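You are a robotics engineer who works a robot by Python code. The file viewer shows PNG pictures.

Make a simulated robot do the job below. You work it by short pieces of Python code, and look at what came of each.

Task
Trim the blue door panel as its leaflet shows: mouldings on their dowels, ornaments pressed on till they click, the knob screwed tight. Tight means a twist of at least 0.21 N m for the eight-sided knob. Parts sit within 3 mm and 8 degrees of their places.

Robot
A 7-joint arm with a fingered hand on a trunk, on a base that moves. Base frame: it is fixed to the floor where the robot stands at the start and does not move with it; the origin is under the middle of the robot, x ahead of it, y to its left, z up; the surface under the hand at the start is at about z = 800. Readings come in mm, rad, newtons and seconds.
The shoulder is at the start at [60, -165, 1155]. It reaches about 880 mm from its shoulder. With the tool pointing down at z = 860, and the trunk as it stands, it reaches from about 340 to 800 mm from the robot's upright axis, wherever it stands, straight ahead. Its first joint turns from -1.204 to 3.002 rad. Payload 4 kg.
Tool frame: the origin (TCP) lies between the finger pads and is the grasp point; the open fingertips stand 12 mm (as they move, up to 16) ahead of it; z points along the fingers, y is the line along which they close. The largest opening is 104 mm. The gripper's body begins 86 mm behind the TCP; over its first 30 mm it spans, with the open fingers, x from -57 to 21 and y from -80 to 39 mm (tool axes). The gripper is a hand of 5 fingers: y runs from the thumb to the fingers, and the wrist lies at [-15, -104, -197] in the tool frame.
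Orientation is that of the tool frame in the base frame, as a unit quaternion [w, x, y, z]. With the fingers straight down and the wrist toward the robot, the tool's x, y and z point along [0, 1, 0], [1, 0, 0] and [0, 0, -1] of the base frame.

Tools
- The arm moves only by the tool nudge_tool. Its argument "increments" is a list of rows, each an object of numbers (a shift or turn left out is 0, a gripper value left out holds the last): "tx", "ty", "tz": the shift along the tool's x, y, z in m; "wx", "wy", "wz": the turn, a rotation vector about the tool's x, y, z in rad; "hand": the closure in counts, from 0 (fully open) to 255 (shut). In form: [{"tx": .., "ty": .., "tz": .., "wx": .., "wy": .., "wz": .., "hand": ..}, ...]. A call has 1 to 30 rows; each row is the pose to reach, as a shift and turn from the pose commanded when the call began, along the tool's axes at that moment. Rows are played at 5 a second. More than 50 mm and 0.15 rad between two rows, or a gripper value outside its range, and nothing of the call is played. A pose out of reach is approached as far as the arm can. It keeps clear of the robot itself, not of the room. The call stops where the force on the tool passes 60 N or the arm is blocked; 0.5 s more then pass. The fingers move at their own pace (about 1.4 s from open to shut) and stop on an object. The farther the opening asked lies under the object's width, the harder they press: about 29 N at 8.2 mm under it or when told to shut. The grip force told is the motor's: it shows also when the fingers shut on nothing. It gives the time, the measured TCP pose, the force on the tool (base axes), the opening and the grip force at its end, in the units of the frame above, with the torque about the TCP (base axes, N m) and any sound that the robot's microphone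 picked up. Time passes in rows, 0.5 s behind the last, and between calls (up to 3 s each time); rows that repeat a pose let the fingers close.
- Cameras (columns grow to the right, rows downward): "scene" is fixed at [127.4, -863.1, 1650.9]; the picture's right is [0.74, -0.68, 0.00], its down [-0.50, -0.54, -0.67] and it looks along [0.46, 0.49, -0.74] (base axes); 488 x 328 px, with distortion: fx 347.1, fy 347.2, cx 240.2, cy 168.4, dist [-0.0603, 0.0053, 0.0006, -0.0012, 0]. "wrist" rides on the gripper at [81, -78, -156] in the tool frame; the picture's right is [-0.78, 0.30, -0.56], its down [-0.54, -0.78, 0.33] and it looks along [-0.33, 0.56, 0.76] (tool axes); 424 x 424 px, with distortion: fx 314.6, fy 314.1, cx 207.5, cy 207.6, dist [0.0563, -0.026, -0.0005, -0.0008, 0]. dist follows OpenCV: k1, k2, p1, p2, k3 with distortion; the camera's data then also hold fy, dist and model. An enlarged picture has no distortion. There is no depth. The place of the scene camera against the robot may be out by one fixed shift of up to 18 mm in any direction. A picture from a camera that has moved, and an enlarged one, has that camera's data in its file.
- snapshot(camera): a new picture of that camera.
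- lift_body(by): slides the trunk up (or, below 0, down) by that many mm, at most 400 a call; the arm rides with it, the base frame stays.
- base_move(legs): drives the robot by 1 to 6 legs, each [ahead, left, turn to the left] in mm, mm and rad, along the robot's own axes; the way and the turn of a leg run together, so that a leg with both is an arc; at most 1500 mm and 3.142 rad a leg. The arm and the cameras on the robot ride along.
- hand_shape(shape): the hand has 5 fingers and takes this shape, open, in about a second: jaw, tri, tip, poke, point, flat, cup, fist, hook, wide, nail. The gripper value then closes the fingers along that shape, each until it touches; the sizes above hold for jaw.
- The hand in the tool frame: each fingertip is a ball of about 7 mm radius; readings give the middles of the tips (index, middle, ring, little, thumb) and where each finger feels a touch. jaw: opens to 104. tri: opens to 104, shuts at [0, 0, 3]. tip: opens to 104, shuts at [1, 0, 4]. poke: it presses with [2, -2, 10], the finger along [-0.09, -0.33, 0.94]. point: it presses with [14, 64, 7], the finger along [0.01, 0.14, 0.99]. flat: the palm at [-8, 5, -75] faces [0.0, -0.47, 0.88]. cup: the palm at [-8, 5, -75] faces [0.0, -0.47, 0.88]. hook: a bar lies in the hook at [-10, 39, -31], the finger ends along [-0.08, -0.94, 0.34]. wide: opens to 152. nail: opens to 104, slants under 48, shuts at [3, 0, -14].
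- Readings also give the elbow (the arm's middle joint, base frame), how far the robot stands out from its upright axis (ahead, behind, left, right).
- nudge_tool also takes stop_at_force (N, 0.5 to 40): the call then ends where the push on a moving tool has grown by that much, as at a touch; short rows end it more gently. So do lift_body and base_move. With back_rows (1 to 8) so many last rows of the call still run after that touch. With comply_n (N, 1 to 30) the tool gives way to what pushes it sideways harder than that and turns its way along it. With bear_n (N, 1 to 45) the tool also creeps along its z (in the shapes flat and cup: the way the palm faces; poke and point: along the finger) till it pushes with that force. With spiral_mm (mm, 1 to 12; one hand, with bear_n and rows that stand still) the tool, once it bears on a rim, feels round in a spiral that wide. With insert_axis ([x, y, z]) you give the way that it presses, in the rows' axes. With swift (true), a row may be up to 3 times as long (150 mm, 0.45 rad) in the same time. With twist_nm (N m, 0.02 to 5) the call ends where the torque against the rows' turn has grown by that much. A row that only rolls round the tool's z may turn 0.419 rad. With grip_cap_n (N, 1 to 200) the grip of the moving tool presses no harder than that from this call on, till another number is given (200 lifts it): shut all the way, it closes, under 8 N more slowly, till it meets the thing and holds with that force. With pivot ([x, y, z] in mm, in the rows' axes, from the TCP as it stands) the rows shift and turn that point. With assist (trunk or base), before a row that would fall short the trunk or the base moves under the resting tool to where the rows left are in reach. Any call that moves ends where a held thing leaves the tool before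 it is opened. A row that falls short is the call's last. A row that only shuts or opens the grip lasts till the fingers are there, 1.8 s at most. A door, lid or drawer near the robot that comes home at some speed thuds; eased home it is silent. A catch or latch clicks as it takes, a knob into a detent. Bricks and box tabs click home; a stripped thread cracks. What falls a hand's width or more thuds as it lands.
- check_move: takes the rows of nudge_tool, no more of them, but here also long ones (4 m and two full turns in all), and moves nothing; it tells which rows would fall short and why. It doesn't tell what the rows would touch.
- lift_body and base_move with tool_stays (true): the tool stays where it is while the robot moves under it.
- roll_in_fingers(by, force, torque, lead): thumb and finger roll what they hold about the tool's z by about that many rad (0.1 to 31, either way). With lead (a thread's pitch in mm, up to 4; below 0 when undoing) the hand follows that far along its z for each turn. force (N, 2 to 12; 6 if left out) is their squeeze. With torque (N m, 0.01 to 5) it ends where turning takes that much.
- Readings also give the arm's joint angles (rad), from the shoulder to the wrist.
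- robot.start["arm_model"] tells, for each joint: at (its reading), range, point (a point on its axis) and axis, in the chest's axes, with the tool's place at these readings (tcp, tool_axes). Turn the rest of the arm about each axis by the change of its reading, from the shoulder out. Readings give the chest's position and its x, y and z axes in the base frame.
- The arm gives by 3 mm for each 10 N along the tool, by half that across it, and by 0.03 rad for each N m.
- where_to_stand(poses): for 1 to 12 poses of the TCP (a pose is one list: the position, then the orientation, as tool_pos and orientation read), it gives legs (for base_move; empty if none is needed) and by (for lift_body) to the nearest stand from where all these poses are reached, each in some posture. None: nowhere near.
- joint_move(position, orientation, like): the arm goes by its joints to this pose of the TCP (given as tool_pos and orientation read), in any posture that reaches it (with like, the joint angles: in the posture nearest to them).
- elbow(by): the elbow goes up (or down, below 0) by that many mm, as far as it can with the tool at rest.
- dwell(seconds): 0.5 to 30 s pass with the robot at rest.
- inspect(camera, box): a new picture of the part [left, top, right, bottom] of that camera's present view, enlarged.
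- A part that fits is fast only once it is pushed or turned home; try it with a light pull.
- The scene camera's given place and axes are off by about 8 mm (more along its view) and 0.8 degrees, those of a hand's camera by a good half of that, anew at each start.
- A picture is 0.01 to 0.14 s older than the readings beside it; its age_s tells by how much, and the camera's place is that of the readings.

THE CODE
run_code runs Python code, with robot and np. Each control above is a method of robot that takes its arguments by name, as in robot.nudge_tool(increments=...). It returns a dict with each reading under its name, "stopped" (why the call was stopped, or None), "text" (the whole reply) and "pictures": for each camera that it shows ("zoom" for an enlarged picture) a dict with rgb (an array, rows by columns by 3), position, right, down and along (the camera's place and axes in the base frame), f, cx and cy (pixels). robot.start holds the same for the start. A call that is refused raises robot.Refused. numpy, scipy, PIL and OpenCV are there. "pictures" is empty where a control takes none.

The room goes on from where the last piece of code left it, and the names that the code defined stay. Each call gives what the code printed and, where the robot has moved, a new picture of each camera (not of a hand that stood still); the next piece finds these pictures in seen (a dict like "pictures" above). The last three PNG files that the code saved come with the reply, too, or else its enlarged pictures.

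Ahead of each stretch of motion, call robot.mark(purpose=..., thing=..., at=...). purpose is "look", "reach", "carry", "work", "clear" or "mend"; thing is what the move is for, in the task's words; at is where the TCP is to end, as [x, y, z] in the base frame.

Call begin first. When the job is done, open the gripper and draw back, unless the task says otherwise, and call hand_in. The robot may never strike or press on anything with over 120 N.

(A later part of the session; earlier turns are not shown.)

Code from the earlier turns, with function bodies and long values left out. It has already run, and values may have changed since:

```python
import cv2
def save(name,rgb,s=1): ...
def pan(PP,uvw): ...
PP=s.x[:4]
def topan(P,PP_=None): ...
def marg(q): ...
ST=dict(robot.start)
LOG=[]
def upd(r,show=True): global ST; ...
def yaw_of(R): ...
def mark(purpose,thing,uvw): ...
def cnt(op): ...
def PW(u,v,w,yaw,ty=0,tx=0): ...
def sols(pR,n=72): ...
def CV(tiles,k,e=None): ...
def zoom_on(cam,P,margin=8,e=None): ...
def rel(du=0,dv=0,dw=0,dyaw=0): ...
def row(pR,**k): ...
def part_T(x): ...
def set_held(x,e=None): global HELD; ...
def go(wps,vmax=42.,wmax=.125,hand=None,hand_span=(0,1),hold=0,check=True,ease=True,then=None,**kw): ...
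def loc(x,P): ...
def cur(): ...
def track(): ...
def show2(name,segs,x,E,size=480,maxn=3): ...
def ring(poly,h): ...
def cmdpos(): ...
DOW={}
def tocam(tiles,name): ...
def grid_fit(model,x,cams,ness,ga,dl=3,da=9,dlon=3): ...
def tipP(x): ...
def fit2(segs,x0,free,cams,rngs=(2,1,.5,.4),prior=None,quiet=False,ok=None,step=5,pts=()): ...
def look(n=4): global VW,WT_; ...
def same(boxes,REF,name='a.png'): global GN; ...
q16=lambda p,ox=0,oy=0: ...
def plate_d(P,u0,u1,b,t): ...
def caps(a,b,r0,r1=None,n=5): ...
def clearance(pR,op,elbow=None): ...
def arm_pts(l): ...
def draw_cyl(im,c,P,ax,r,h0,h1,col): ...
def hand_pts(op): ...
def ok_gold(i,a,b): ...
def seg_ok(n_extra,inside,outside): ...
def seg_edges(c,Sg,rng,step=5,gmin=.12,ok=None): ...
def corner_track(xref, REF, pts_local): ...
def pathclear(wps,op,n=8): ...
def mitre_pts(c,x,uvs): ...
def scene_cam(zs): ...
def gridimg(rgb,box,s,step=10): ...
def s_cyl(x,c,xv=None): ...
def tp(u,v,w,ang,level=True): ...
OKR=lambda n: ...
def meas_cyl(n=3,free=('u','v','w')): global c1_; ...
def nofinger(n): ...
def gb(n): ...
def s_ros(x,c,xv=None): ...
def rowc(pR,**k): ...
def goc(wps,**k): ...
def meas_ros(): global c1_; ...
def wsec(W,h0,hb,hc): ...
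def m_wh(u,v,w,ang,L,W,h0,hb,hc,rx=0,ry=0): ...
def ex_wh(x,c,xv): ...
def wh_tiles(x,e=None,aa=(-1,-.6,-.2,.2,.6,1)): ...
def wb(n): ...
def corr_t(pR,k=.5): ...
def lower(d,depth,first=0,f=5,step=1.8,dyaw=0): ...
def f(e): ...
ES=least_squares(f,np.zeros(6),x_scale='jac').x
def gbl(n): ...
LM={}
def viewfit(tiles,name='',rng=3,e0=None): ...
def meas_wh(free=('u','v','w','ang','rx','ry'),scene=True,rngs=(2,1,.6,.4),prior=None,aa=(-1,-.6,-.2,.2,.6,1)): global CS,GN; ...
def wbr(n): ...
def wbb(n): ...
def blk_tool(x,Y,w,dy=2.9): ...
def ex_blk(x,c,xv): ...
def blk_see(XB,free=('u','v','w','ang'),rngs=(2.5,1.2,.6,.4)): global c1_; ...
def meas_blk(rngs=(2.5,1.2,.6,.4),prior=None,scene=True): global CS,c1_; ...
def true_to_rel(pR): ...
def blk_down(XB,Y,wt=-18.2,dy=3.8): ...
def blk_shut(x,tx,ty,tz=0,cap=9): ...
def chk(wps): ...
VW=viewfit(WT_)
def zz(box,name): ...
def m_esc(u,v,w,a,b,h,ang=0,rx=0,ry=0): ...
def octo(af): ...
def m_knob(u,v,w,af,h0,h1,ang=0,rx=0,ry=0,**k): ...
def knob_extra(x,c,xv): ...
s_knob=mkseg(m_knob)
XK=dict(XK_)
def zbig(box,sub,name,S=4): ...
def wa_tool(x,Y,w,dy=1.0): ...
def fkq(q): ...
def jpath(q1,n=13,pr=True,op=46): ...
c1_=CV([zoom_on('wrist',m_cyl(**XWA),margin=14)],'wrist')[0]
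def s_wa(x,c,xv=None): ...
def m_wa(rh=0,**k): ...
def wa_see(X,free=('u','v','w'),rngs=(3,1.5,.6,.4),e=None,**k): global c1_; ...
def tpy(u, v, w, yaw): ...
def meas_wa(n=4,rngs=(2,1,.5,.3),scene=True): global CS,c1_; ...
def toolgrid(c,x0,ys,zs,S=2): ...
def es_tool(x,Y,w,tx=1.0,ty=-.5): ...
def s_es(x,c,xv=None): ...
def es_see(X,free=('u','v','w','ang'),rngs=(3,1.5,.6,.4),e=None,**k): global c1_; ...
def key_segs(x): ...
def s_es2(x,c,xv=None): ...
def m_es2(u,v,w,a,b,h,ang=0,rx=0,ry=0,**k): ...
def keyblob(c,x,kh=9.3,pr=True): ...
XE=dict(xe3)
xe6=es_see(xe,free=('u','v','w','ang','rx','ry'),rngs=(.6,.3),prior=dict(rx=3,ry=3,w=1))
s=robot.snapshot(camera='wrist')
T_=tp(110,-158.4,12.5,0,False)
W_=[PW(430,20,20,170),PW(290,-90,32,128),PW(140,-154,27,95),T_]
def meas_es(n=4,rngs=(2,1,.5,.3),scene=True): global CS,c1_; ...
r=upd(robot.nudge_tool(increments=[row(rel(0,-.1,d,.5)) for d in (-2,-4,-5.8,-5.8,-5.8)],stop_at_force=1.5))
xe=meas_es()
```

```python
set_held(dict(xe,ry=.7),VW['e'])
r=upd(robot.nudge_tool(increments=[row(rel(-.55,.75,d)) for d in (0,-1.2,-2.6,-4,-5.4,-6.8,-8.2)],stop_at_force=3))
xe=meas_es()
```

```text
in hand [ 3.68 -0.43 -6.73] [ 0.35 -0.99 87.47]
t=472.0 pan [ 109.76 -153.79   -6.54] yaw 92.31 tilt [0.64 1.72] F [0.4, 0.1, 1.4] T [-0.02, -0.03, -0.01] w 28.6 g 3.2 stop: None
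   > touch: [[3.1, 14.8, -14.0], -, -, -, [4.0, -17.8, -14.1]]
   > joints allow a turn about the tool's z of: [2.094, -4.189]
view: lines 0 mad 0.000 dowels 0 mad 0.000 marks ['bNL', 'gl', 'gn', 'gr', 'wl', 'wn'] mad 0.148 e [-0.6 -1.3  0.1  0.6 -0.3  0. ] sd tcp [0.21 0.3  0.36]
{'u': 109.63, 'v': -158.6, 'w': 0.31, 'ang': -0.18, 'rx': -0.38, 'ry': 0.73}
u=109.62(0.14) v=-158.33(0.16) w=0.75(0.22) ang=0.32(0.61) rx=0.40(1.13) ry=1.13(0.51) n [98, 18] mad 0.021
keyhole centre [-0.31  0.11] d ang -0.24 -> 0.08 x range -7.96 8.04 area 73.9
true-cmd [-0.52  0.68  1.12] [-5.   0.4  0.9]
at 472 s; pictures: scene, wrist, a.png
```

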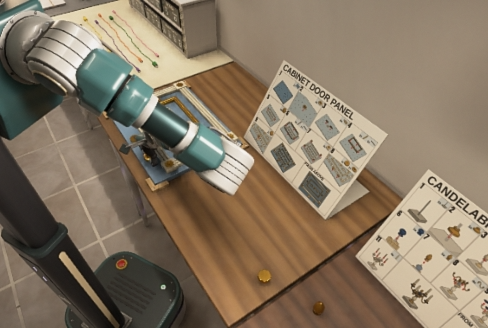

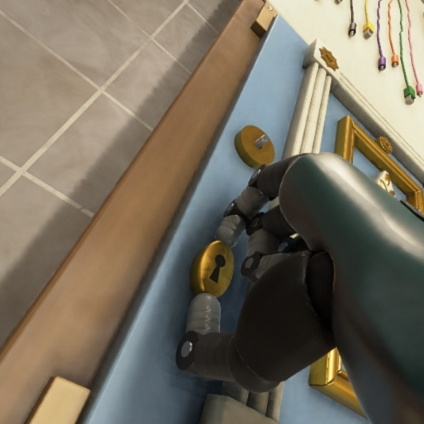

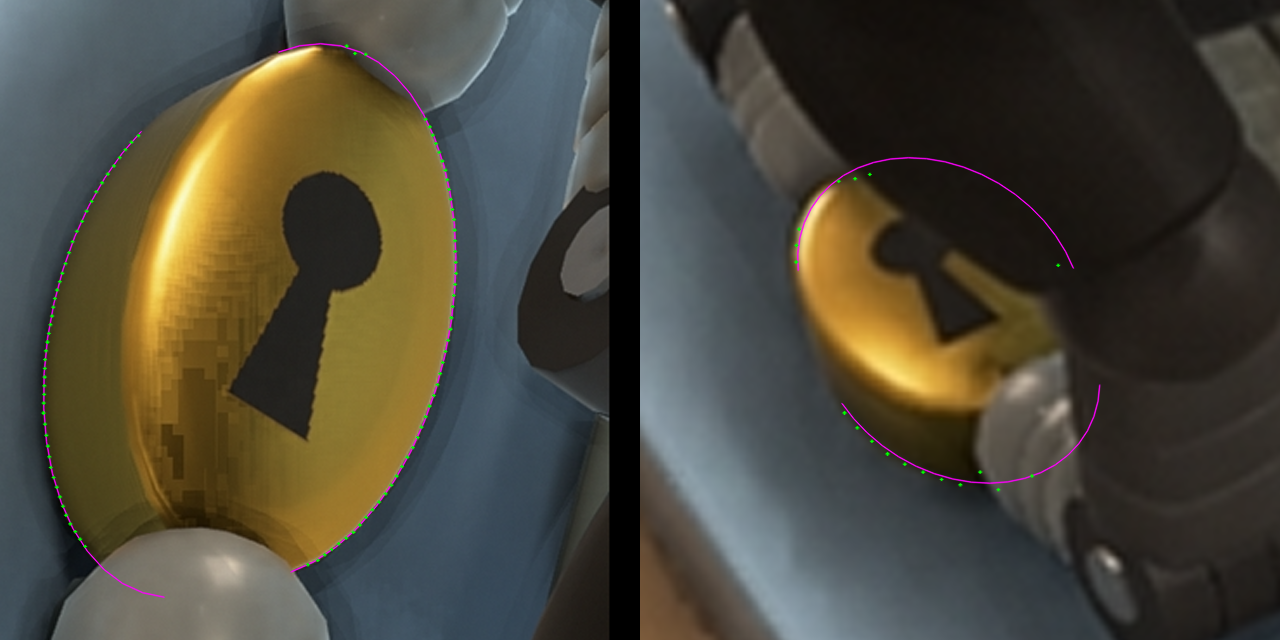

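```python
mark('work','keyhole plate: press on',[110,-154,-9])
r=upd(robot.nudge_tool(increments=[row(rel(0,0,d)) for d in (-1,-2,-3,-3,-3)],stop_at_force=6))
xe=meas_es()
```

```text
t=473.4 pan [ 110.16 -154.3    -6.56] yaw 92.26 tilt [0.62 1.49] F [-0.3, -0.9, 2.0] T [-0.09, 0.0, -0.02] w 28.3 g 6.1 stop: stopped in row 4: the force on the tool changed by as much as was asked; the commanded pose now lies on the row's line, as far along as the tool got
   > touch: [[3.3, 16.0, -14.2], -, -, -, [2.9, -20.1, -9.3]]
   > joints allow a turn about the tool's z of: [2.094, -4.189]
   > heard: snap
   > stopped in row 4: the force on the tool changed by as much as was asked; the commanded pose now lies on the row's line, as far along as the tool got
view: lines 1 mad 0.070 dowels 0 mad 0.000 marks ['bNL', 'gl', 'gn', 'gr', 'wl', 'wn'] mad 0.166 e [ 0.2  0.1 -0.1 -0.  -2.  -1.4] sd tcp [0.14 0.23 0.32]
{'u': 111.06, 'v': -157.92, 'w': 0.17, 'ang': -0.17, 'rx': -0.37, 'ry': 0.39}
u=110.28(0.22) v=-157.98(0.25) w=0.41(0.35) ang=0.76(0.90) rx=0.72(1.44) ry=-0.12(0.81) n [95, 17] mad 0.023
keyhole centre [-0.37  0.18] d ang -0.27 -> 0.48 x range -7.96 7.88 area 73.8
true-cmd [0.29 0.99 1.  ] [-1.  -3.6  1. ]
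at 473 s; pictures: scene, wrist, a.png
```

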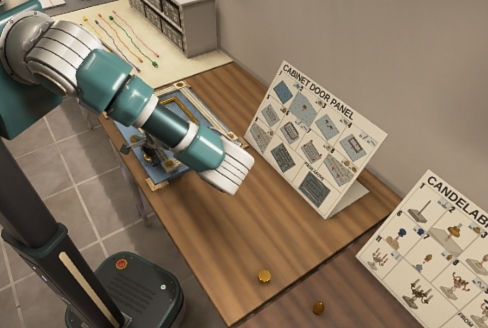

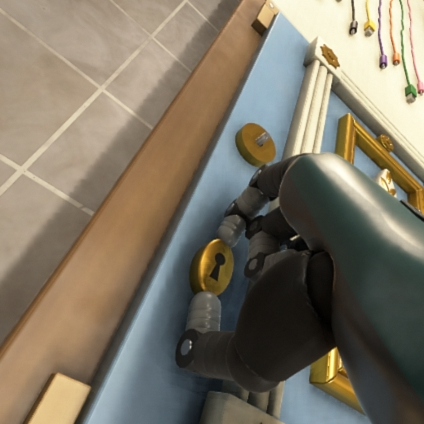

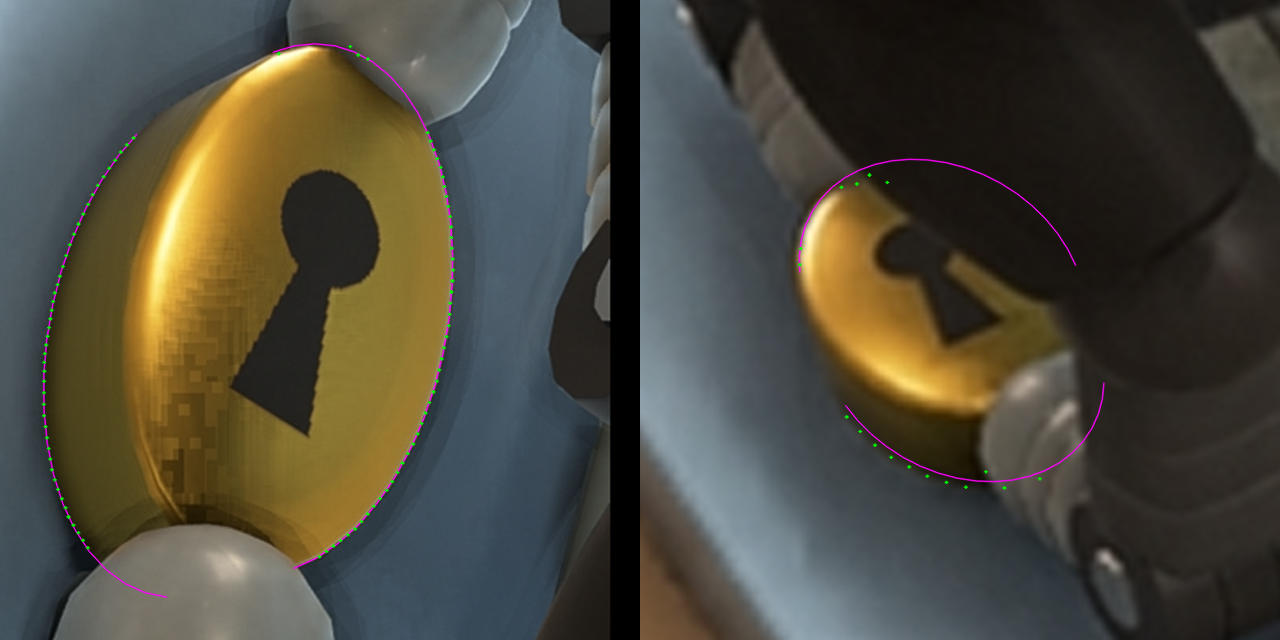

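```python
mark('work','keyhole plate: light pull',[110,-154,-5])
r=upd(robot.nudge_tool(increments=[row(rel(0,0,d)) for d in (1.2,2.2,2.2,2.2,2.2)]))
xe=meas_es()
```

```text
t=474.8 pan [ 108.18 -154.62   -4.55] yaw 92.38 tilt [0.6  1.76] F [-0.9, -1.7, -0.9] T [-0.01, 0.01, 0.0] w 27.3 g 2.7 stop: None
   > mean force: [0.45, -0.79, -1.92]
   > touch: [[2.4, 16.2, -13.2], -, -, -, [4.3, -18.2, -12.9]]
   > joints allow a turn about the tool's z of: [2.094, -4.189]
view: lines 0 mad 0.000 dowels 0 mad 0.000 marks ['bNL', 'bNR', 'gl', 'gn', 'gr', 'wn'] mad 0.158 e [-1.   0.5 -0.  -0.7 -1.2  3.8] sd tcp [0.13 0.26 0.35]
{'u': 109.92, 'v': -158.89, 'w': 1.24, 'ang': -0.31, 'rx': -0.49, 'ry': 0.74}
u=110.06(0.15) v=-159.09(0.17) w=0.27(0.24) ang=0.16(0.64) rx=-0.27(1.12) ry=-0.28(0.52) n [96, 20] mad 0.022
keyhole centre [-0.3   0.06] d ang -0.08 -> 0.08 x range -7.88 8.04 area 74.3
true-cmd [ 0.01 -0.25 -0.01] [-3.   2.5 -1.4]
at 475 s; pictures: scene, wrist, a.png
```

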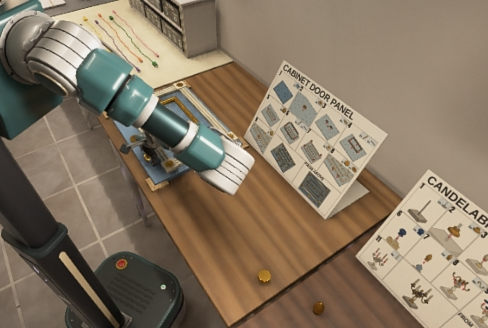

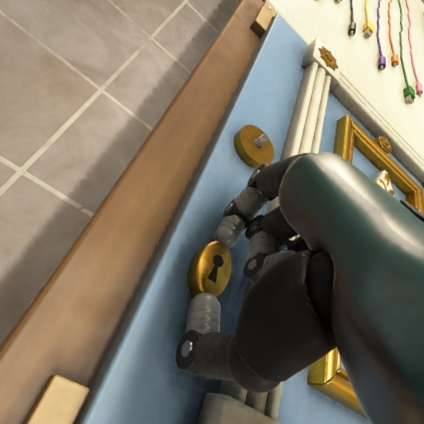

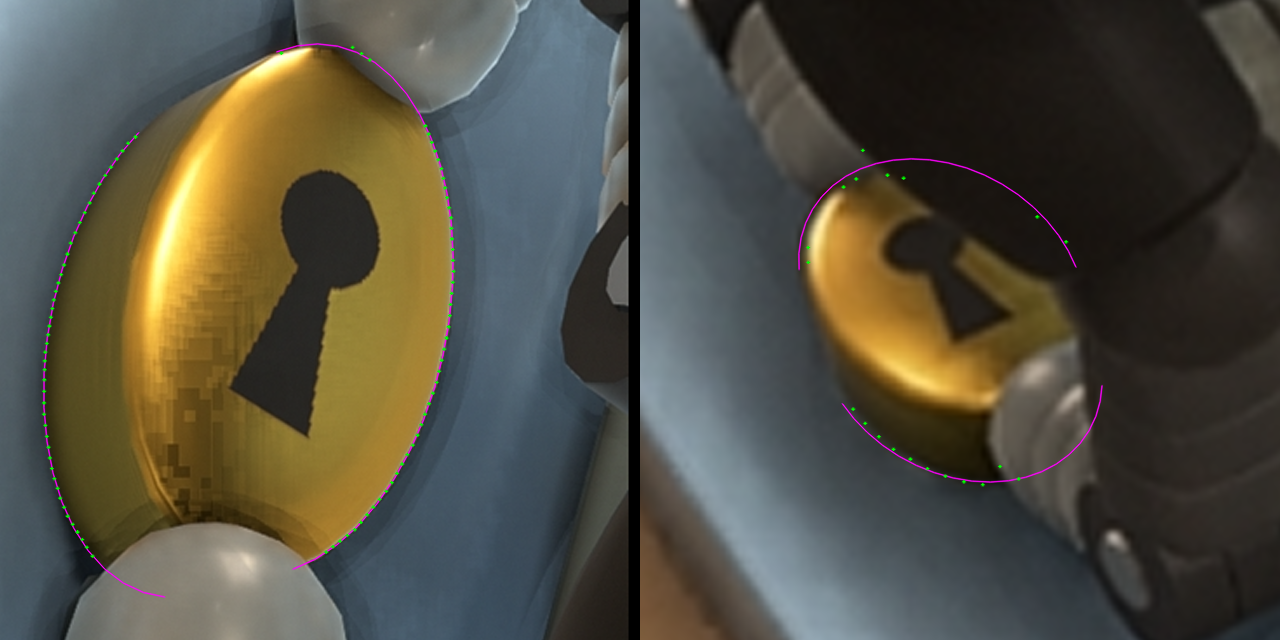

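```python
mark('clear','keyhole plate',[110,-154,25])
r=upd(robot.nudge_tool(increments=[dict(hand=cnt(42))],grip_cap_n=9))
for L in LOG:
    if L['clock']<88:
        ex=[l for l in L['text'].split('\n') if l.startswith(('heard','stopped','spiral','felt'))]
        print(L['clock'],topan(np.array(L['tool_pos'])).round(1),L['wrist_force'],L.get('mean force'),L['width'],L['gripper_force'],[e[:70] for e in ex])
print([(L['clock'],topan(np.array(L['tool_pos'])).round(),l) for L in LOG for l in L['text'].split('\n') if l.startswith('heard')])
```

```text
t=476.9 pan [ 108.66 -154.72   -4.41] yaw 92.38 tilt [0.6  1.78] F [-0.3, 0.1, -0.3] T [0.0, -0.01, -0.01] w 42.3 g 0.2 stop: None
   > mean force: [-0.01, -0.31, -0.22]
   > joints allow a turn about the tool's z of: [2.094, -4.189]
2.0 [ 75.2  66.8 207.1] [-0.4, 0.7, 0.4] None 103.8 0.0 []
2.9 [ 75.4  66.5 207.3] [0.1, 0.1, -0.1] None 101.8 0.1 []
6.5 [ 28.3 164.8  99.4] [0.2, 0.1, 0.0] None 101.8 0.0 []
8.1 [ -8.1 285.3  21.3] [-0.1, 1.0, -0.5] None 61.0 0.0 []
8.1 [ -8.1 285.3  21.3] [-0.1, 1.0, -0.5] None 61.0 0.0 []
10.0 [-45.2 342.5   1.5] [0.5, 0.1, -1.0] None 56.8 0.1 []
11.9 [-46.3 341.1  -7.2] [0.6, 0.6, 1.1] None 57.0 0.1 ['stopped in row 6: the force on the tool changed by as much as was aske']
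14.1 [-45.4 336.5  -4.7] [0.3, -0.1, -0.3] None 35.6 19.5 []
18.1 [-5.9  0.2 33.1] [0.5, 0.5, 0.7] None 35.5 18.9 []
19.1 [-2.5 -1.9 22.6] [0.0, 0.3, -0.9] None 35.5 18.5 []
21.1 [-3.1 -0.4 12.1] [-0.4, -1.6, -0.7] None 35.6 17.1 ['heard: snap', 'stopped in row 6: the force on the tool changed by as much as was aske']
22.0 [-1.8 -0.6 14.4] [1.4, 0.6, -3.8] [0.91, 0.59, -3.83] 35.2 18.0 []
24.4 [-2.8 -0.5 14.2] [0.7, -0.4, 0.5] [-0.05, 0.16, -0.69] 53.9 0.1 []
26.9 [ 98.4 281.1  20.4] [0.2, 0.2, 0.6] None 49.5 0.1 []
28.9 [100.5 278.2  -6.5] [-0.5, -0.7, 0.5] None 50.1 0.2 ['stopped in row 7: the force on the tool changed by as much as was aske']
29.6 [102.  278.   -5.1] [-0.9, 0.5, 3.2] [-0.62, -0.03, 0.81] 23.7 9.8 []
30.1 [100.4 278.7  -5.2] [0.3, -0.6, -0.3] [-0.12, 0.07, 0.7] 24.4 29.3 []
32.6 [74.5 -1.8 27. ] [0.0, 0.1, -0.1] None 23.2 29.1 []
33.6 [68.9 -0.5 22.2] [-0.3, -0.1, -0.4] None 23.2 28.9 []
34.3 [69.9 -1.8 21. ] [-0.1, -0.1, 0.1] None 23.2 29.1 []
35.9 [70.1  0.  17.1] [0.5, 0.3, 2.0] None 23.3 28.8 ['stopped in row 6: the force on the tool changed by as much as was aske']
47.0 [74.5 -0.  12.3] [0.1, 0.2, 0.6] [-0.04, -0.62, 5.98] 22.1 28.3 ['stopped in row 3: it sank and bears again, or is held from two sides; ']
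48.5 [74.3  0.2 12.8] [-0.3, 0.5, 1.5] [-0.21, -0.18, 0.65] 44.5 0.0 []
50.0 [71.  -0.3 29.8] [0.5, -0.2, -0.8] None 23.0 0.2 []
52.1 [70.1  0.9 20.7] [-0.6, -1.9, 10.1] None 0.0 29.1 []
53.3 [69.8  1.2 20.4] [1.0, -3.5, 22.3] None 0.0 28.9 []
54.6 [69.5 -0.2 27.1] [0.7, -0.3, 0.0] [0.02, 0.19, 0.26] 45.1 0.0 []
57.0 [69.1  1.1 13.5] [0.0, -0.7, 0.2] None 26.1 14.6 []
58.0 [70.2  0.9 16. ] [-1.1, 0.2, -0.1] [0.19, 0.62, -0.02] 26.1 14.1 []
59.2 [69.8  2.6 23.7] [0.2, 0.7, -0.1] None 26.1 13.9 []
59.9 [69.8  1.5 21.2] [0.6, 0.9, -0.3] None 26.1 13.8 []
61.4 [69.5  0.4 12.5] [2.5, -2.2, 2.9] None 25.9 13.7 []
63.4 [69.6  1.  12. ] [0.0, -1.0, 4.2] None 26.0 13.7 ['stopped in row 7: the force on the tool changed by as much as was aske']
64.2 [69.   0.4 13.7] [-0.3, -0.2, 0.3] [-0.31, -0.27, -0.54] 25.6 13.7 []
66.1 [71.   1.  12.2] [-0.1, 0.6, 0.8] None 45.8 0.1 []
69.7 [527.1  59.4  17.9] [-0.5, 0.5, -0.2] None 49.6 0.1 []
71.9 [523.9  59.6  -4.7] [0.9, -0.6, 0.0] None 49.6 0.1 []
73.4 [524.   59.4  -4.9] [-0.5, -0.8, -0.2] [0.11, 0.15, -0.12] 24.9 14.1 []
78.2 [-72.4   1.4  23.6] [0.9, 0.7, 0.1] None 24.9 14.0 []
80.2 [-70.9  -0.3  12.5] [1.0, -0.1, 7.1] None 23.8 14.5 []
82.5 [-70.7   0.   12.9] [-0.5, -0.1, 0.0] [0.18, 0.07, 0.5] 41.0 0.1 []
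84.0 [-71.    0.4  27.1] [-1.0, 0.5, -1.0] [0.04, -0.12, 0.33] 9.6 0.0 []
86.3 [-71.2   0.8  22.4] [1.1, 0.4, 4.8] None 0.2 13.9 ['stopped in row 8: the force on the tool changed by as much as was aske']
[(21.1, array([-3., -0., 12.]), 'heard: snap'), (201.7, array([158.,   1.,  13.]), 'heard: snap'), (220.7, array([-153.,   -2.,   13.]), 'heard: snap'), (313.2, array([-182.,  112.,   13.]), 'heard: snap'), (314.5, array([-182.,  114.,   15.]), 'heard: pop'), (325.1, array([-183.,  113.,   12.]), 'heard: snap'), (360.2, array([184., 114.,  13.]), 'heard: snap'), (385.7, array([-182., -117.,   14.]), 'heard: snap'), (409.1, array([ 183., -113.,   12.]), 'heard: snap'), (473.4, array([ 109., -155.,   -6.]), 'heard: snap')]
at 477 s; pictures: scene, wrist
```

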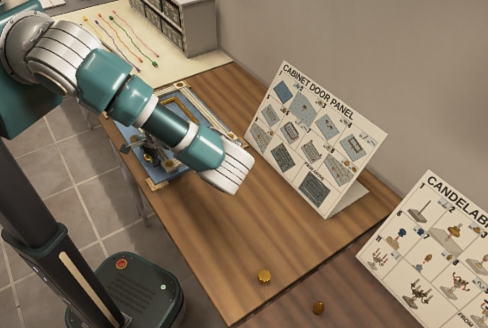

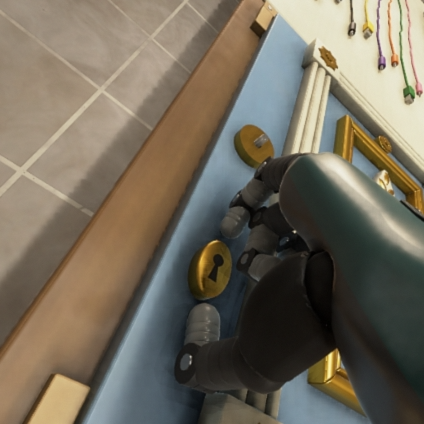

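```python
zK=CV([zoom_on('scene',m_knob(**XK),margin=4)],'scene',ES)
XK_,E=fit2(s_knob,XK,['u','v','af','h0','ang'],zK,rngs=(1,.6))
LM['key']=(s_es,dict(XE,u=110.,v=-158.4,w=0.,ang=.2,rx=0,ry=0),None)
for Y in (79.2,124.2):
    W_=[rel(0,0,25),PW(130,-152,50,92),PW(400,-115,62,(92+Y)/2),PW(620,-88,55,Y),PW(653,-85,42,Y)]
    go(W_,check='only')
    for Yp in (180,215):
        chk(W_+[PW(653,-85,2,Y),PW(653,-85,45,Y),PW(330,-120,80,(Y+Yp)/2),PW(40,-158,60,Yp-3),PW(0,-158.4,40,Yp)])
    for q,e in sols(PW(653,-85,2,Y),18):
        if q[1]<1.7 and marg(q).min()>.2: print(q.round(2),e.round(),marg(q).min().round(2))
```

```text
u=653.29(0.10) v=-84.99(0.10) af=31.11(0.19) h0=13.58(0.55) ang=34.54(0.54) n [44] mad 0.063
16 every row is in reach
every row is in reach
every row is in reach
[-0.81  0.71  0.72  1.17  1.78 -1.35 -2.02] [ 627. -343.  345.] 0.34
[-0.81  0.71  0.72  1.17 -1.37  1.35  1.12] [ 627. -343.  345.] 0.34
[-0.64  0.58  0.92  1.17  1.49 -1.54 -2.01] [ 592. -345.  300.] 0.46
[-0.64  0.58  0.92  1.17 -1.66  1.54  1.14] [ 592. -345.  300.] 0.46
[-0.46  0.48  1.12  1.17  1.19 -1.74 -2.05] [ 553. -328.  261.] 0.27
[-0.46  0.48  1.12  1.17 -1.95  1.74  1.09] [ 553. -328.  261.] 0.27
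[ 0.38  1.52 -2.02  1.17  0.58  0.97  0.22] [ 636. -138.  492.] 0.54
16 every row is in reach
every row is in reach
every row is in reach
[-0.75  0.99  0.36  1.08  1.8  -1.49 -2.56] [ 647. -263.  383.] 0.4
[-0.75  0.99  0.36  1.08 -1.34  1.49  0.58] [ 647. -263.  383.] 0.4
[-0.63  0.83  0.56  1.08  1.5  -1.67 -2.55] [ 625. -282.  339.] 0.33
[-0.63  0.83  0.56  1.08 -1.64  1.67  0.6 ] [ 625. -282.  339.] 0.33
[ 0.79  0.63  2.26  1.08 -1.4  -1.74  2.63] [441. -46. 332.] 0.27
[ 0.79  0.63  2.26  1.08  1.74  1.74 -0.51] [441. -46. 332.] 0.27
[-0.18  1.47 -1.12  1.08 -0.33  1.09  0.21] [ 637. -144.  477.] 0.92
[-0.82  1.33 -0.19  1.08  2.44 -1.18 -2.75] [ 654. -190.  456.] 0.25
[-0.82  1.33 -0.19  1.08 -0.7   1.18  0.39] [ 654. -190.  456.] 0.33
[-0.84  1.16  0.13  1.08  2.11 -1.32 -2.63] [ 657. -231.  424.] 0.31
[-0.84  1.16  0.13  1.08 -1.03  1.32  0.51] [ 657. -231.  424.] 0.31
at 477 s; pictures: scene, wrist, 3759_zoom.png
```

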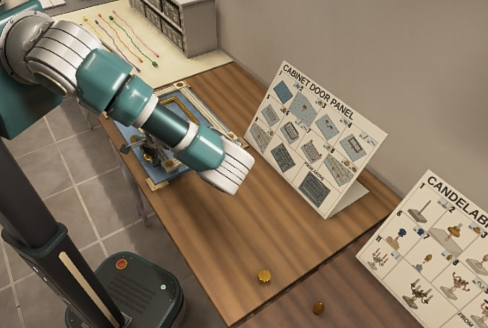

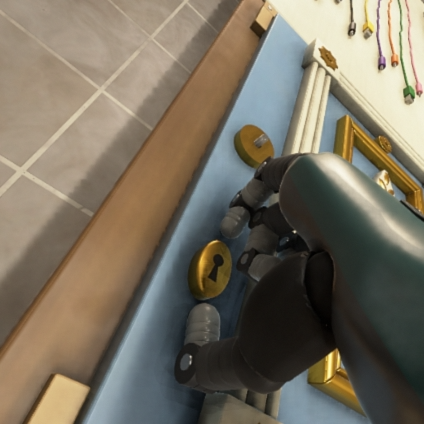

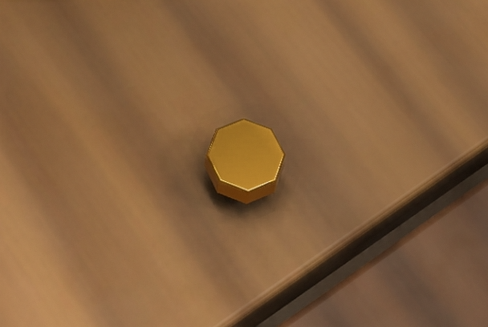

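```python
for Y in (34.2,79.2,124.2):
    W_=[rel(0,0,25),PW(130,-152,50,92),PW(400,-115,62,(92+Y)/2),PW(620,-88,55,Y),PW(653,-85,42,Y)]
    for Yp in (180,215):
        print(Y,Yp,end=' ');chk(W_+[PW(653,-85,2,Y),PW(653,-85,45,Y),PW(330,-120,80,(Y+Yp)/2),PW(40,-158,60,Yp-3),PW(0,-158.4,34,Yp)]+[PW(0,-158.4,32,y) for y in (160,135,110,90,70,45,20)])
```

```text
34.2 180 every row is in reach
34.2 215 every row is in reach
79.2 180 every row is in reach
79.2 215 would fall short: row 15, 16, 17 (row 15: joint 5, 7 at its end (1 is at the shoulder); short by 2.0 mm and 0.157 rad; another posture of the arm reaches the last pose; with assist the robot looks for a place from which the rows are in reach)
124.2 180 every row is in reach
124.2 215 every row is in reach
at 477 s; pictures: scene, wrist
```

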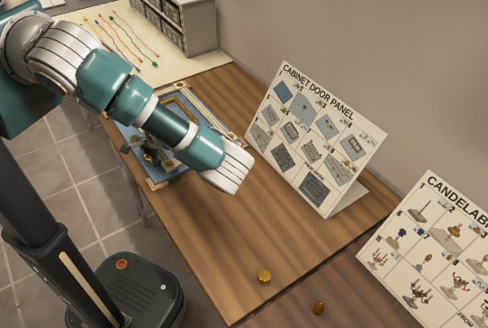

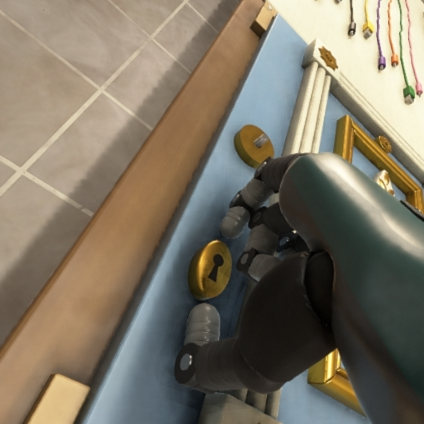

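```python
Y=124.3
mark('reach','eight-sided knob',[653,-85,3])
r=go([rel(0,0,22),PW(130,-152,48,93)])
r=upd(robot.hand_shape(shape='tip'));print(r['fingertips'])
W_=[PW(400,-115,62,108),PW(615,-88,58,Y-1),PW(653,-85,42,Y)]
r=go(W_,hand=cnt(47),hand_span=(.1,.7),hold=1,grip_cap_n=10);print(r['fingertips'],r['joint angles'],topan(np.array(r['elbow'])).round())
c1_=CV([zoom_on('wrist',m_knob(**dict(XK,h0=0)),margin=14)],'wrist')[0];save('a.png',cv2.resize(c1_['rgb'],None,fx=1.6,fy=1.6,interpolation=cv2.INTER_CUBIC))
```

```text
t=477.9 pan [ 132.29 -151.69   45.71] yaw 93.14 tilt [-0.06 -0.03] F [0.4, 0.6, -1.5] T [-0.01, -0.01, 0.0] w 42.3 g 0.0 stop: None
   > joints allow a turn about the tool's z of: [2.618, -4.363]
t=478.8 pan [ 132.11 -151.77   45.36] yaw 93.16 tilt [ 0.02 -0.06] F [0.5, 0.2, -0.3] T [0.01, -0.01, -0.01] w 93.4 g 0.0 stop: None
[[0.3, 55.5, 3.1], [-8.5, -2.6, -46.9], [-24.7, -7.0, -55.2], [-35.6, -7.2, -61.9], [0.1, -59.5, 1.7]]
t=485.5 pan [655.25 -82.92  41.64] yaw 124.41 tilt [-0.35  0.35] F [-0.6, -0.8, 1.2] T [-0.02, 0.0, 0.02] w 46.0 g 0.1 stop: None
   > joints allow a turn about the tool's z of: [0.0, -0.524]
[[-0.6, 30.2, 4.2], [-9.3, -4.2, -47.0], [-24.7, -7.0, -55.2], [-35.6, -7.2, -61.9], [1.1, -30.7, 3.3]] [0.501, 1.616, -1.826, 1.232, 2.848, -1.068, -2.934] [ 644. -145.  522.]
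at 486 s; pictures: scene, wrist, a.png
```

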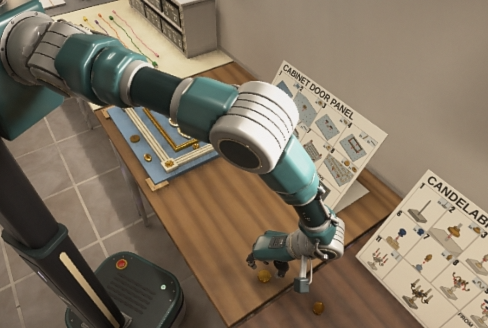

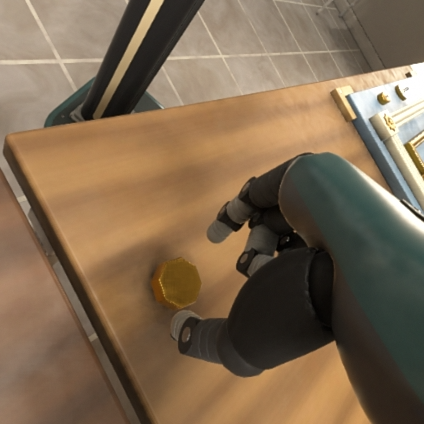

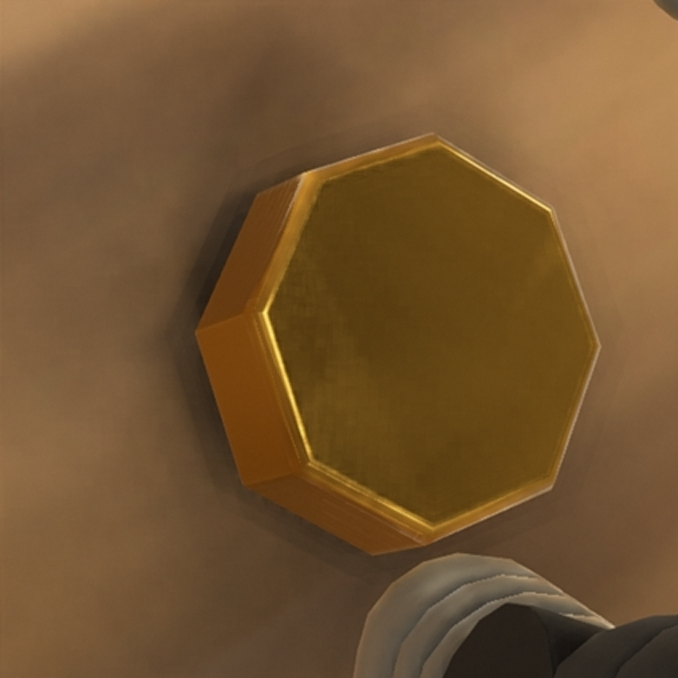

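```python
def s_kn(x,c,xv=None):
    xv=x if xv is None else xv
    p,R=part_T(xv);o=R.T@(c['position']-p);P=octo(x['af']);Pv=octo(xv['af']);M=(Pv+np.roll(Pv,-1,0))/2;N=M/np.linalg.norm(M,axis=1)[:,None];D=o[:2]-M;D/=np.linalg.norm(D,axis=1)[:,None];d=(N*D).sum(1)
    vi=[k for k in range(8) if d[k]>.05 or d[k-1]>.05];V=np.array([[[*P[k],x['h0']],[*P[k],x['h1']]] for k in vi])
    return loc(x,np.concatenate([ring(P,x['h0'])[d>.15],ring(P,x['h1'])[d<-.05],V]))
best=[]
for h1 in (18,22,26,30):
    # start on the scene ray at this height
    P_=pan(PP,[XK['u'],XK['v'],-18.2+24]);dr=P_-zK[0]['position'];P_=P_+dr*(h1-24)/dr[2];uv=topan(P_)
    x0=dict(XK,u=uv[0],v=uv[1],af=32*np.linalg.norm(P_-zK[0]['position'])/np.linalg.norm(dr),h1=h1,h0=h1-11)
    xk,E=fit2(s_kn,x0,['u','v','af','h0','h1','ang'],[c1_,zK[0]],rngs=(4,3,2,1,.5));best.append((xk,E))
xk,E=best[1];show2('a.png',s_kn,xk,E,size=640,maxn=2)
chk([PW(653,-85,20,Y),PW(653,-85,0,Y),PW(653,-85,45,Y),PW(330,-120,80,160),PW(40,-158,60,197),PW(0,-158.4,34,200)]+[PW(0,-158.4,32,y) for y in (160,135,110,90,70,45,20)])
```

```text
u=653.71(0.13) v=-83.41(0.04) af=32.00(0.06) h0=19.02(0.28) h1=27.61(0.24) ang=33.83(0.17) n [142, 16] mad 0.048
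u=653.72(0.13) v=-83.41(0.04) af=32.00(0.06) h0=19.04(0.27) h1=27.64(0.23) ang=33.83(0.17) n [142, 16] mad 0.047
u=654.07(0.15) v=-83.50(0.05) af=31.91(0.06) h0=19.69(0.30) h1=28.23(0.26) ang=33.89(0.17) n [142, 19] mad 0.045
u=653.71(0.13) v=-83.41(0.04) af=32.00(0.06) h0=19.03(0.28) h1=27.62(0.24) ang=33.83(0.17) n [142, 16] mad 0.048
would fall short: row 1, 2 (row 1: joint 5 at its end (1 is at the shoulder); short by 14.0 mm and 0.0 rad; another posture of the arm reaches the last pose; with assist the robot looks for a place from which the rows are in reach)
at 486 s; pictures: scene, wrist, a.png
```

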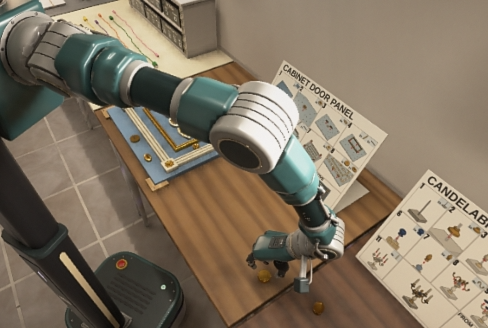

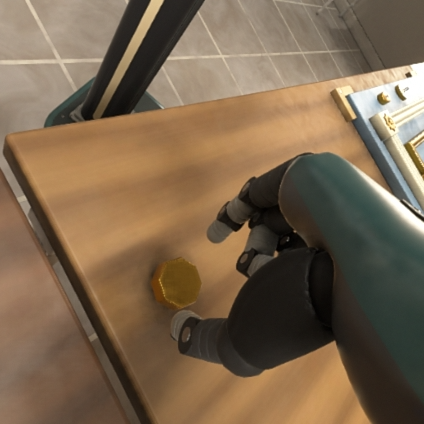

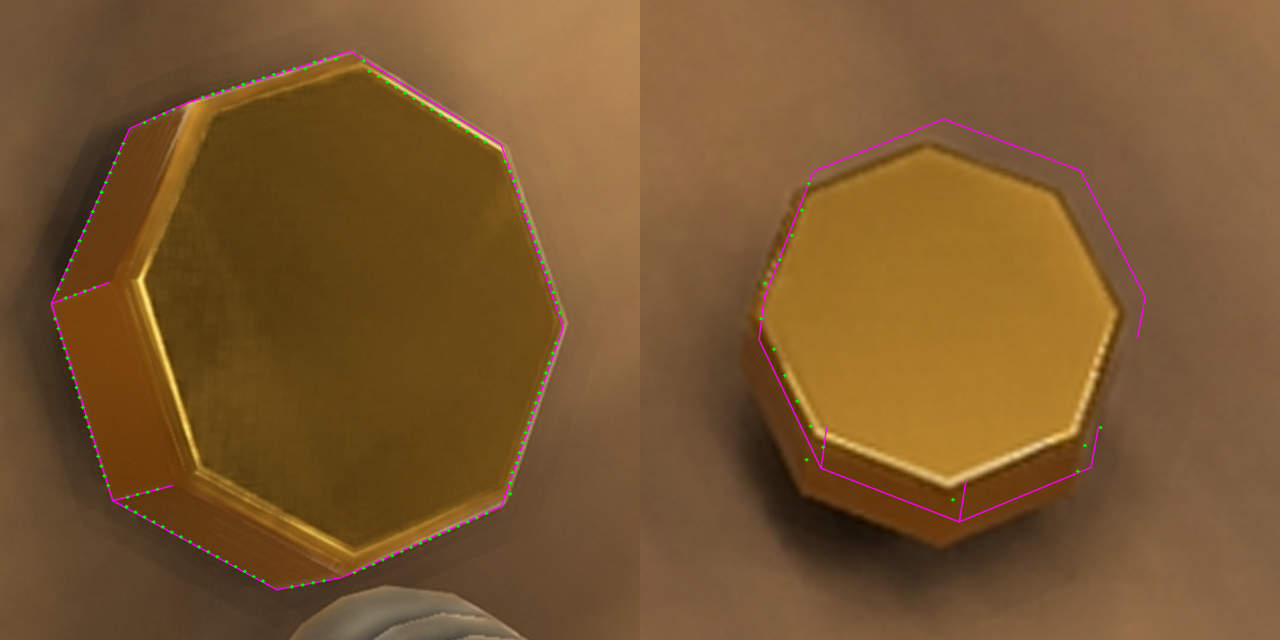

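```python
for w_ in (41.6,28,3):
    print('w',w_)
    S=[(q,e) for q,e in sols(PW(654,-83.5,w_,Y),144) if q[5]<0 and q[4]>0 and e[2]>400]
    for q,e in sorted(S,key=lambda s:-s[1][2]): print(q.round(2),e.round(),marg(q).min().round(2))
```

```text
w 41.6
[ 0.63  1.61 -1.94  1.22  2.84 -1.07 -2.92] [ 644. -142.  519.] 0.03
[ 1.09  1.62 -2.37  1.22  2.79 -1.08 -2.89] [ 648. -149.  517.] 0.07
[-1.14  1.21  0.38  1.22  2.18 -1.3  -2.59] [ 672. -234.  463.] 0.02
[-1.11  1.18  0.39  1.22  2.14 -1.32 -2.58] [ 672. -239.  458.] 0.04
[-1.09  1.16  0.41  1.22  2.1  -1.35 -2.56] [ 672. -244.  452.] 0.06
[-1.06  1.14  0.42  1.22  2.06 -1.37 -2.55] [ 671. -249.  446.] 0.09
[-1.04  1.12  0.44  1.22  2.02 -1.39 -2.54] [ 670. -254.  441.] 0.11
[-1.02  1.1   0.45  1.22  1.99 -1.41 -2.53] [ 669. -258.  435.] 0.13
[-0.99  1.07  0.47  1.22  1.95 -1.44 -2.52] [ 668. -263.  429.] 0.16
[-0.97  1.05  0.48  1.22  1.91 -1.46 -2.51] [ 667. -267.  423.] 0.18
[-0.95  1.03  0.5   1.22  1.88 -1.49 -2.5 ] [ 665. -271.  417.] 0.2
[-0.93  1.01  0.52  1.22  1.84 -1.51 -2.49] [ 663. -274.  410.] 0.23
[-0.9   0.99  0.53  1.22  1.8  -1.54 -2.49] [ 661. -278.  404.] 0.25
w 28
[-1.06  1.55 -0.25  1.17  2.83 -1.08 -2.92] [ 643. -142.  505.] 0.03
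[-1.14  1.34  0.16  1.17  2.41 -1.19 -2.71] [ 664. -197.  479.] 0.01
[-1.12  1.32  0.18  1.17  2.37 -1.2  -2.69] [ 666. -203.  474.] 0.03
[-1.11  1.29  0.2   1.17  2.33 -1.22 -2.67] [ 667. -209.  470.] 0.04
[-1.09  1.27  0.22  1.17  2.29 -1.24 -2.65] [ 668. -214.  466.] 0.06
[-1.07  1.25  0.24  1.17  2.25 -1.26 -2.64] [ 668. -220.  461.] 0.08
[-1.06  1.22  0.26  1.17  2.21 -1.28 -2.62] [ 668. -225.  456.] 0.1
[-1.04  1.2   0.28  1.17  2.17 -1.3  -2.61] [ 669. -231.  451.] 0.11
[-1.02  1.18  0.3   1.17  2.13 -1.32 -2.59] [ 668. -236.  446.] 0.13
[-1.    1.16  0.32  1.17  2.09 -1.34 -2.58] [ 668. -241.  441.] 0.15
[-0.98  1.13  0.34  1.17  2.05 -1.36 -2.57] [ 668. -245.  436.] 0.17
[-0.96  1.11  0.36  1.17  2.01 -1.39 -2.56] [ 667. -250.  430.] 0.19
[-0.95  1.09  0.38  1.17  1.97 -1.41 -2.54] [ 666. -255.  425.] 0.21
[-0.93  1.07  0.4   1.17  1.94 -1.43 -2.54] [ 664. -259.  419.] 0.23
[-0.91  1.05  0.42  1.17  1.9  -1.45 -2.53] [ 663. -263.  413.] 0.24
[-0.89  1.03  0.44  1.17  1.86 -1.48 -2.52] [ 661. -267.  407.] 0.26
[-0.87  1.01  0.46  1.17  1.83 -1.5  -2.51] [ 659. -270.  401.] 0.28
w 3
[-0.17  1.48 -1.14  1.09  2.82 -1.08 -2.93] [ 640. -142.  479.] 0.05
[-0.37  1.47 -0.9   1.09  2.77 -1.09 -2.9 ] [ 643. -148.  477.] 0.09
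[ 2.77  1.67  2.24  1.09  2.77 -1.09 -2.9 ] [ 643. -148.  477.] 0.09
[-0.52  1.46 -0.72  1.09  2.72 -1.1  -2.88] [ 645. -153.  475.] 0.12
[ 2.63  1.69  2.42  1.09  2.72 -1.1  -2.88] [ 645. -153.  475.] 0.12
[-0.62  1.44 -0.57  1.09  2.67 -1.11 -2.86] [ 648. -159.  473.] 0.15
[-0.7   1.42 -0.46  1.09  2.63 -1.12 -2.83] [ 650. -165.  470.] 0.17
[-0.75  1.4  -0.37  1.09  2.58 -1.13 -2.81] [ 652. -171.  467.] 0.19
[-0.79  1.38 -0.29  1.09  2.53 -1.15 -2.79] [ 654. -177.  464.] 0.21
[-0.82  1.36 -0.23  1.09  2.49 -1.16 -2.77] [ 656. -182.  461.] 0.23
[-0.84  1.34 -0.17  1.09  2.44 -1.18 -2.75] [ 657. -188.  458.] 0.25
[-0.85  1.31 -0.12  1.09  2.4  -1.19 -2.73] [ 658. -193.  454.] 0.27
[-0.86  1.29 -0.08  1.09  2.36 -1.21 -2.71] [ 659. -199.  451.] 0.29
[-0.87  1.27 -0.03  1.09  2.31 -1.22 -2.7 ] [ 660. -204.  447.] 0.29
[-0.87  1.25  0.01  1.09  2.27 -1.24 -2.68] [ 661. -210.  443.] 0.28
[-0.87  1.23  0.04  1.09  2.23 -1.26 -2.66] [ 661. -215.  439.] 0.29
[-0.86  1.2   0.08  1.09  2.19 -1.28 -2.65] [ 661. -220.  434.] 0.29
[-0.86  1.18  0.11  1.09  2.15 -1.3  -2.64] [ 661. -225.  430.] 0.29
[-0.85  1.16  0.14  1.09  2.11 -1.32 -2.62] [ 661. -230.  425.] 0.3
[-0.84  1.14  0.17  1.09  2.07 -1.34 -2.61] [ 660. -234.  420.] 0.31
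[-0.83  1.12  0.2   1.09  2.03 -1.36 -2.6 ] [ 660. -239.  415.] 0.32
[-0.82  1.1   0.23  1.09  1.99 -1.38 -2.59] [ 659. -243.  410.] 0.33
[-0.81  1.07  0.26  1.09  1.95 -1.4  -2.58] [ 658. -247.  405.] 0.34
[-0.8   1.05  0.28  1.09  1.91 -1.42 -2.57] [ 656. -251.  400.] 0.35
at 486 s; pictures: none, as the robot has not moved
```

```python
cK1=c1_;pK1=cur()
r=upd(robot.lift_body(by=-29,stop_at_force=3));print(r['joint angles'])
c1_=CV([zoom_on('wrist',m_knob(**xk),margin=8)],'wrist')[0]
x1,E=fit2(s_kn,xk,['u','v','af','h0','h1','ang'],[cK1,c1_],rngs=(2,1,.5));show2('a.png',s_kn,x1,E,size=640,maxn=2)
x2,E=fit2(s_kn,dict(xk),['u','v','af','h0','h1','ang'],zK,rngs=(3,2,1,.5),prior=dict(h1=.1));show2('b.png',s_kn,x2,E,size=640,maxn=2)
p,R=cur();print('in tool',(R.T@(pan(PP,[x1['u'],x1['v'],x1['w']])-p)).round(2),ST['fingertips'])
```

```text
t=487.8 pan [656.64 -82.15  12.51] yaw 124.36 tilt [-0.13  0.19] F [-0.8, -0.6, 0.0] T [0.03, -0.02, 0.01] w 46.0 g 0.1 stop: None
[0.475, 1.616, -1.801, 1.23, 2.848, -1.066, -2.932]
u=646.47(0.27) v=-80.94(0.07) af=34.49(0.09) h0=5.13(0.44) h1=14.67(0.42) ang=33.89(0.12) n [126, 184] mad 0.067
u=654.39(0.08) v=-85.85(0.09) af=30.37(0.14) h0=28.54(0.44) h1=27.64(0.10) ang=33.99(0.45) n [40] mad 0.029
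in tool [-6.67  7.61 30.75] [[-0.6, 30.2, 4.2], [-9.3, -4.2, -47.0], [-24.7, -7.0, -55.2], [-35.6, -7.2, -61.9], [1.1, -30.7, 3.3]]
at 488 s; pictures: scene, wrist, a.png, b.png
```

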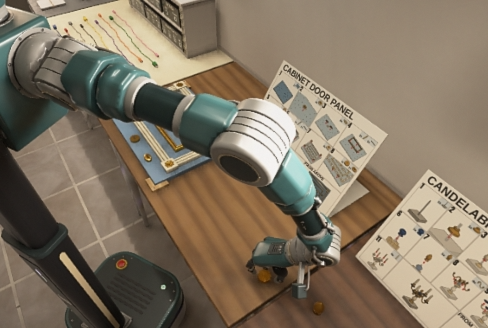

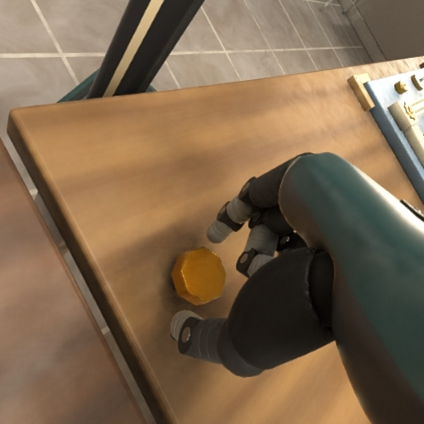

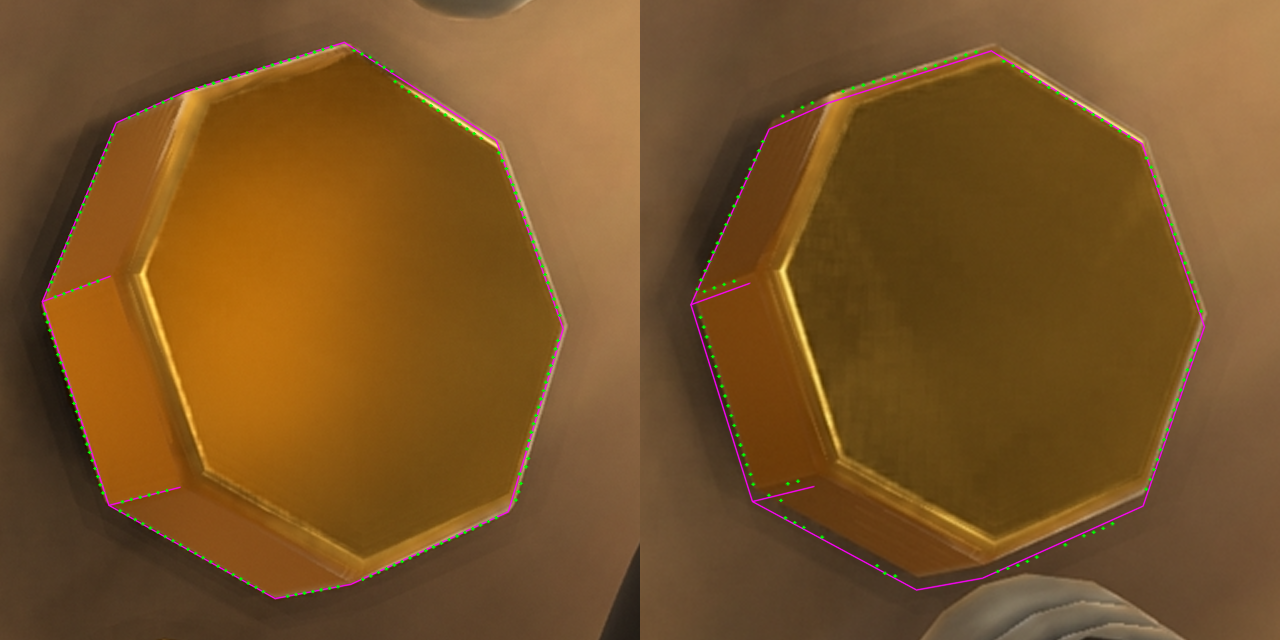

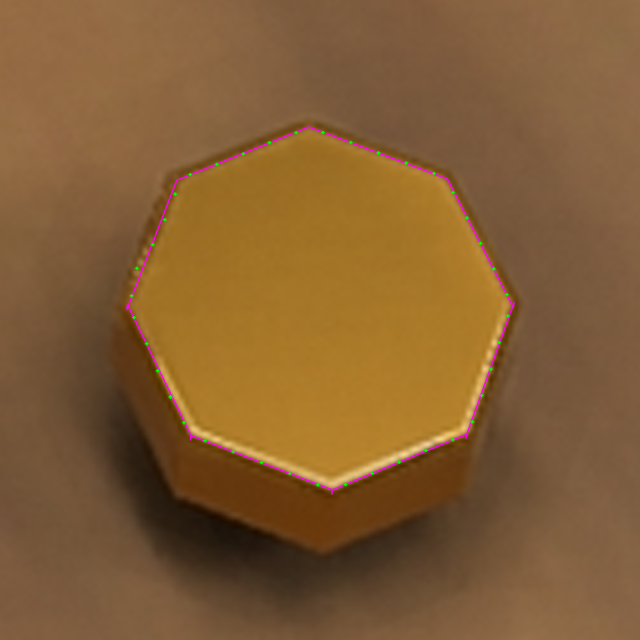

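```python
cK2=c1_
def scaled(x,c,af):
    k=af/x['af'];C=topan(c['position']);P=np.array([x['u'],x['v'],x['w']+x['h1']]);Q=C+(P-C)*k
    return dict(x,u=Q[0],v=Q[1],af=af,h1=Q[2]-x['w'],h0=Q[2]-x['w']-(x['h1']-x['h0'])*k)
xa_,E=fit2(s_kn,xk,['u','v','h0','h1','ang'],[cK1],rngs=(.5,.3));xb_,E=fit2(s_kn,scaled(x1,cK2,32),['u','v','h0','h1','ang'],[cK2],rngs=(.5,.3))
for af in (30,31,32,33):
    print(af,[{k:round(v,2) for k,v in scaled(x,c,af).items() if k in('u','v','h0','h1')} for x,c in((xa_,cK1),(xb_,cK2))])
xs_,E=fit2(s_kn,dict(x2,af=32,h0=18,u=x2['u']-.2),['u','v','af','h0','ang'],zK,rngs=(.5,.3));show2('b.png',s_kn,xs_,E,size=640)
cs=CV([zoom_on('scene',m_knob(**xs_),margin=12)],'scene',ES)[0];save('c.png',cv2.resize(cs['rgb'],None,fx=2,fy=2,interpolation=cv2.INTER_CUBIC))
```

```text
u=653.81(0.19) v=-83.44(0.05) h0=19.23(0.43) h1=27.78(0.28) ang=33.87(0.18) n [143] mad 0.039
u=654.77(0.15) v=-82.94(0.04) h0=17.94(0.30) h1=26.91(0.19) ang=33.85(0.15) n [185] mad 0.035
30 [{'u': np.float64(660.59), 'v': np.float64(-85.12), 'h0': np.float64(31.43), 'h1': np.float64(39.45)}, {'u': np.float64(661.54), 'v': np.float64(-84.6), 'h0': np.float64(28.44), 'h1': np.float64(36.85)}]
31 [{'u': np.float64(657.2), 'v': np.float64(-84.28), 'h0': np.float64(25.33), 'h1': np.float64(33.61)}, {'u': np.float64(658.15), 'v': np.float64(-83.77), 'h0': np.float64(23.19), 'h1': np.float64(31.88)}]
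32 [{'u': np.float64(653.81), 'v': np.float64(-83.44), 'h0': np.float64(19.22), 'h1': np.float64(27.78)}, {'u': np.float64(654.77), 'v': np.float64(-82.94), 'h0': np.float64(17.94), 'h1': np.float64(26.91)}]
33 [{'u': np.float64(650.41), 'v': np.float64(-82.6), 'h0': np.float64(13.12), 'h1': np.float64(21.94)}, {'u': np.float64(651.38), 'v': np.float64(-82.12), 'h0': np.float64(12.7), 'h1': np.float64(21.94)}]
u=654.79(0.15) v=-86.48(0.09) af=31.81(0.23) h0=19.31(0.64) ang=33.96(0.55) n [41] mad 0.043
at 488 s; pictures: b.png, c.png
```

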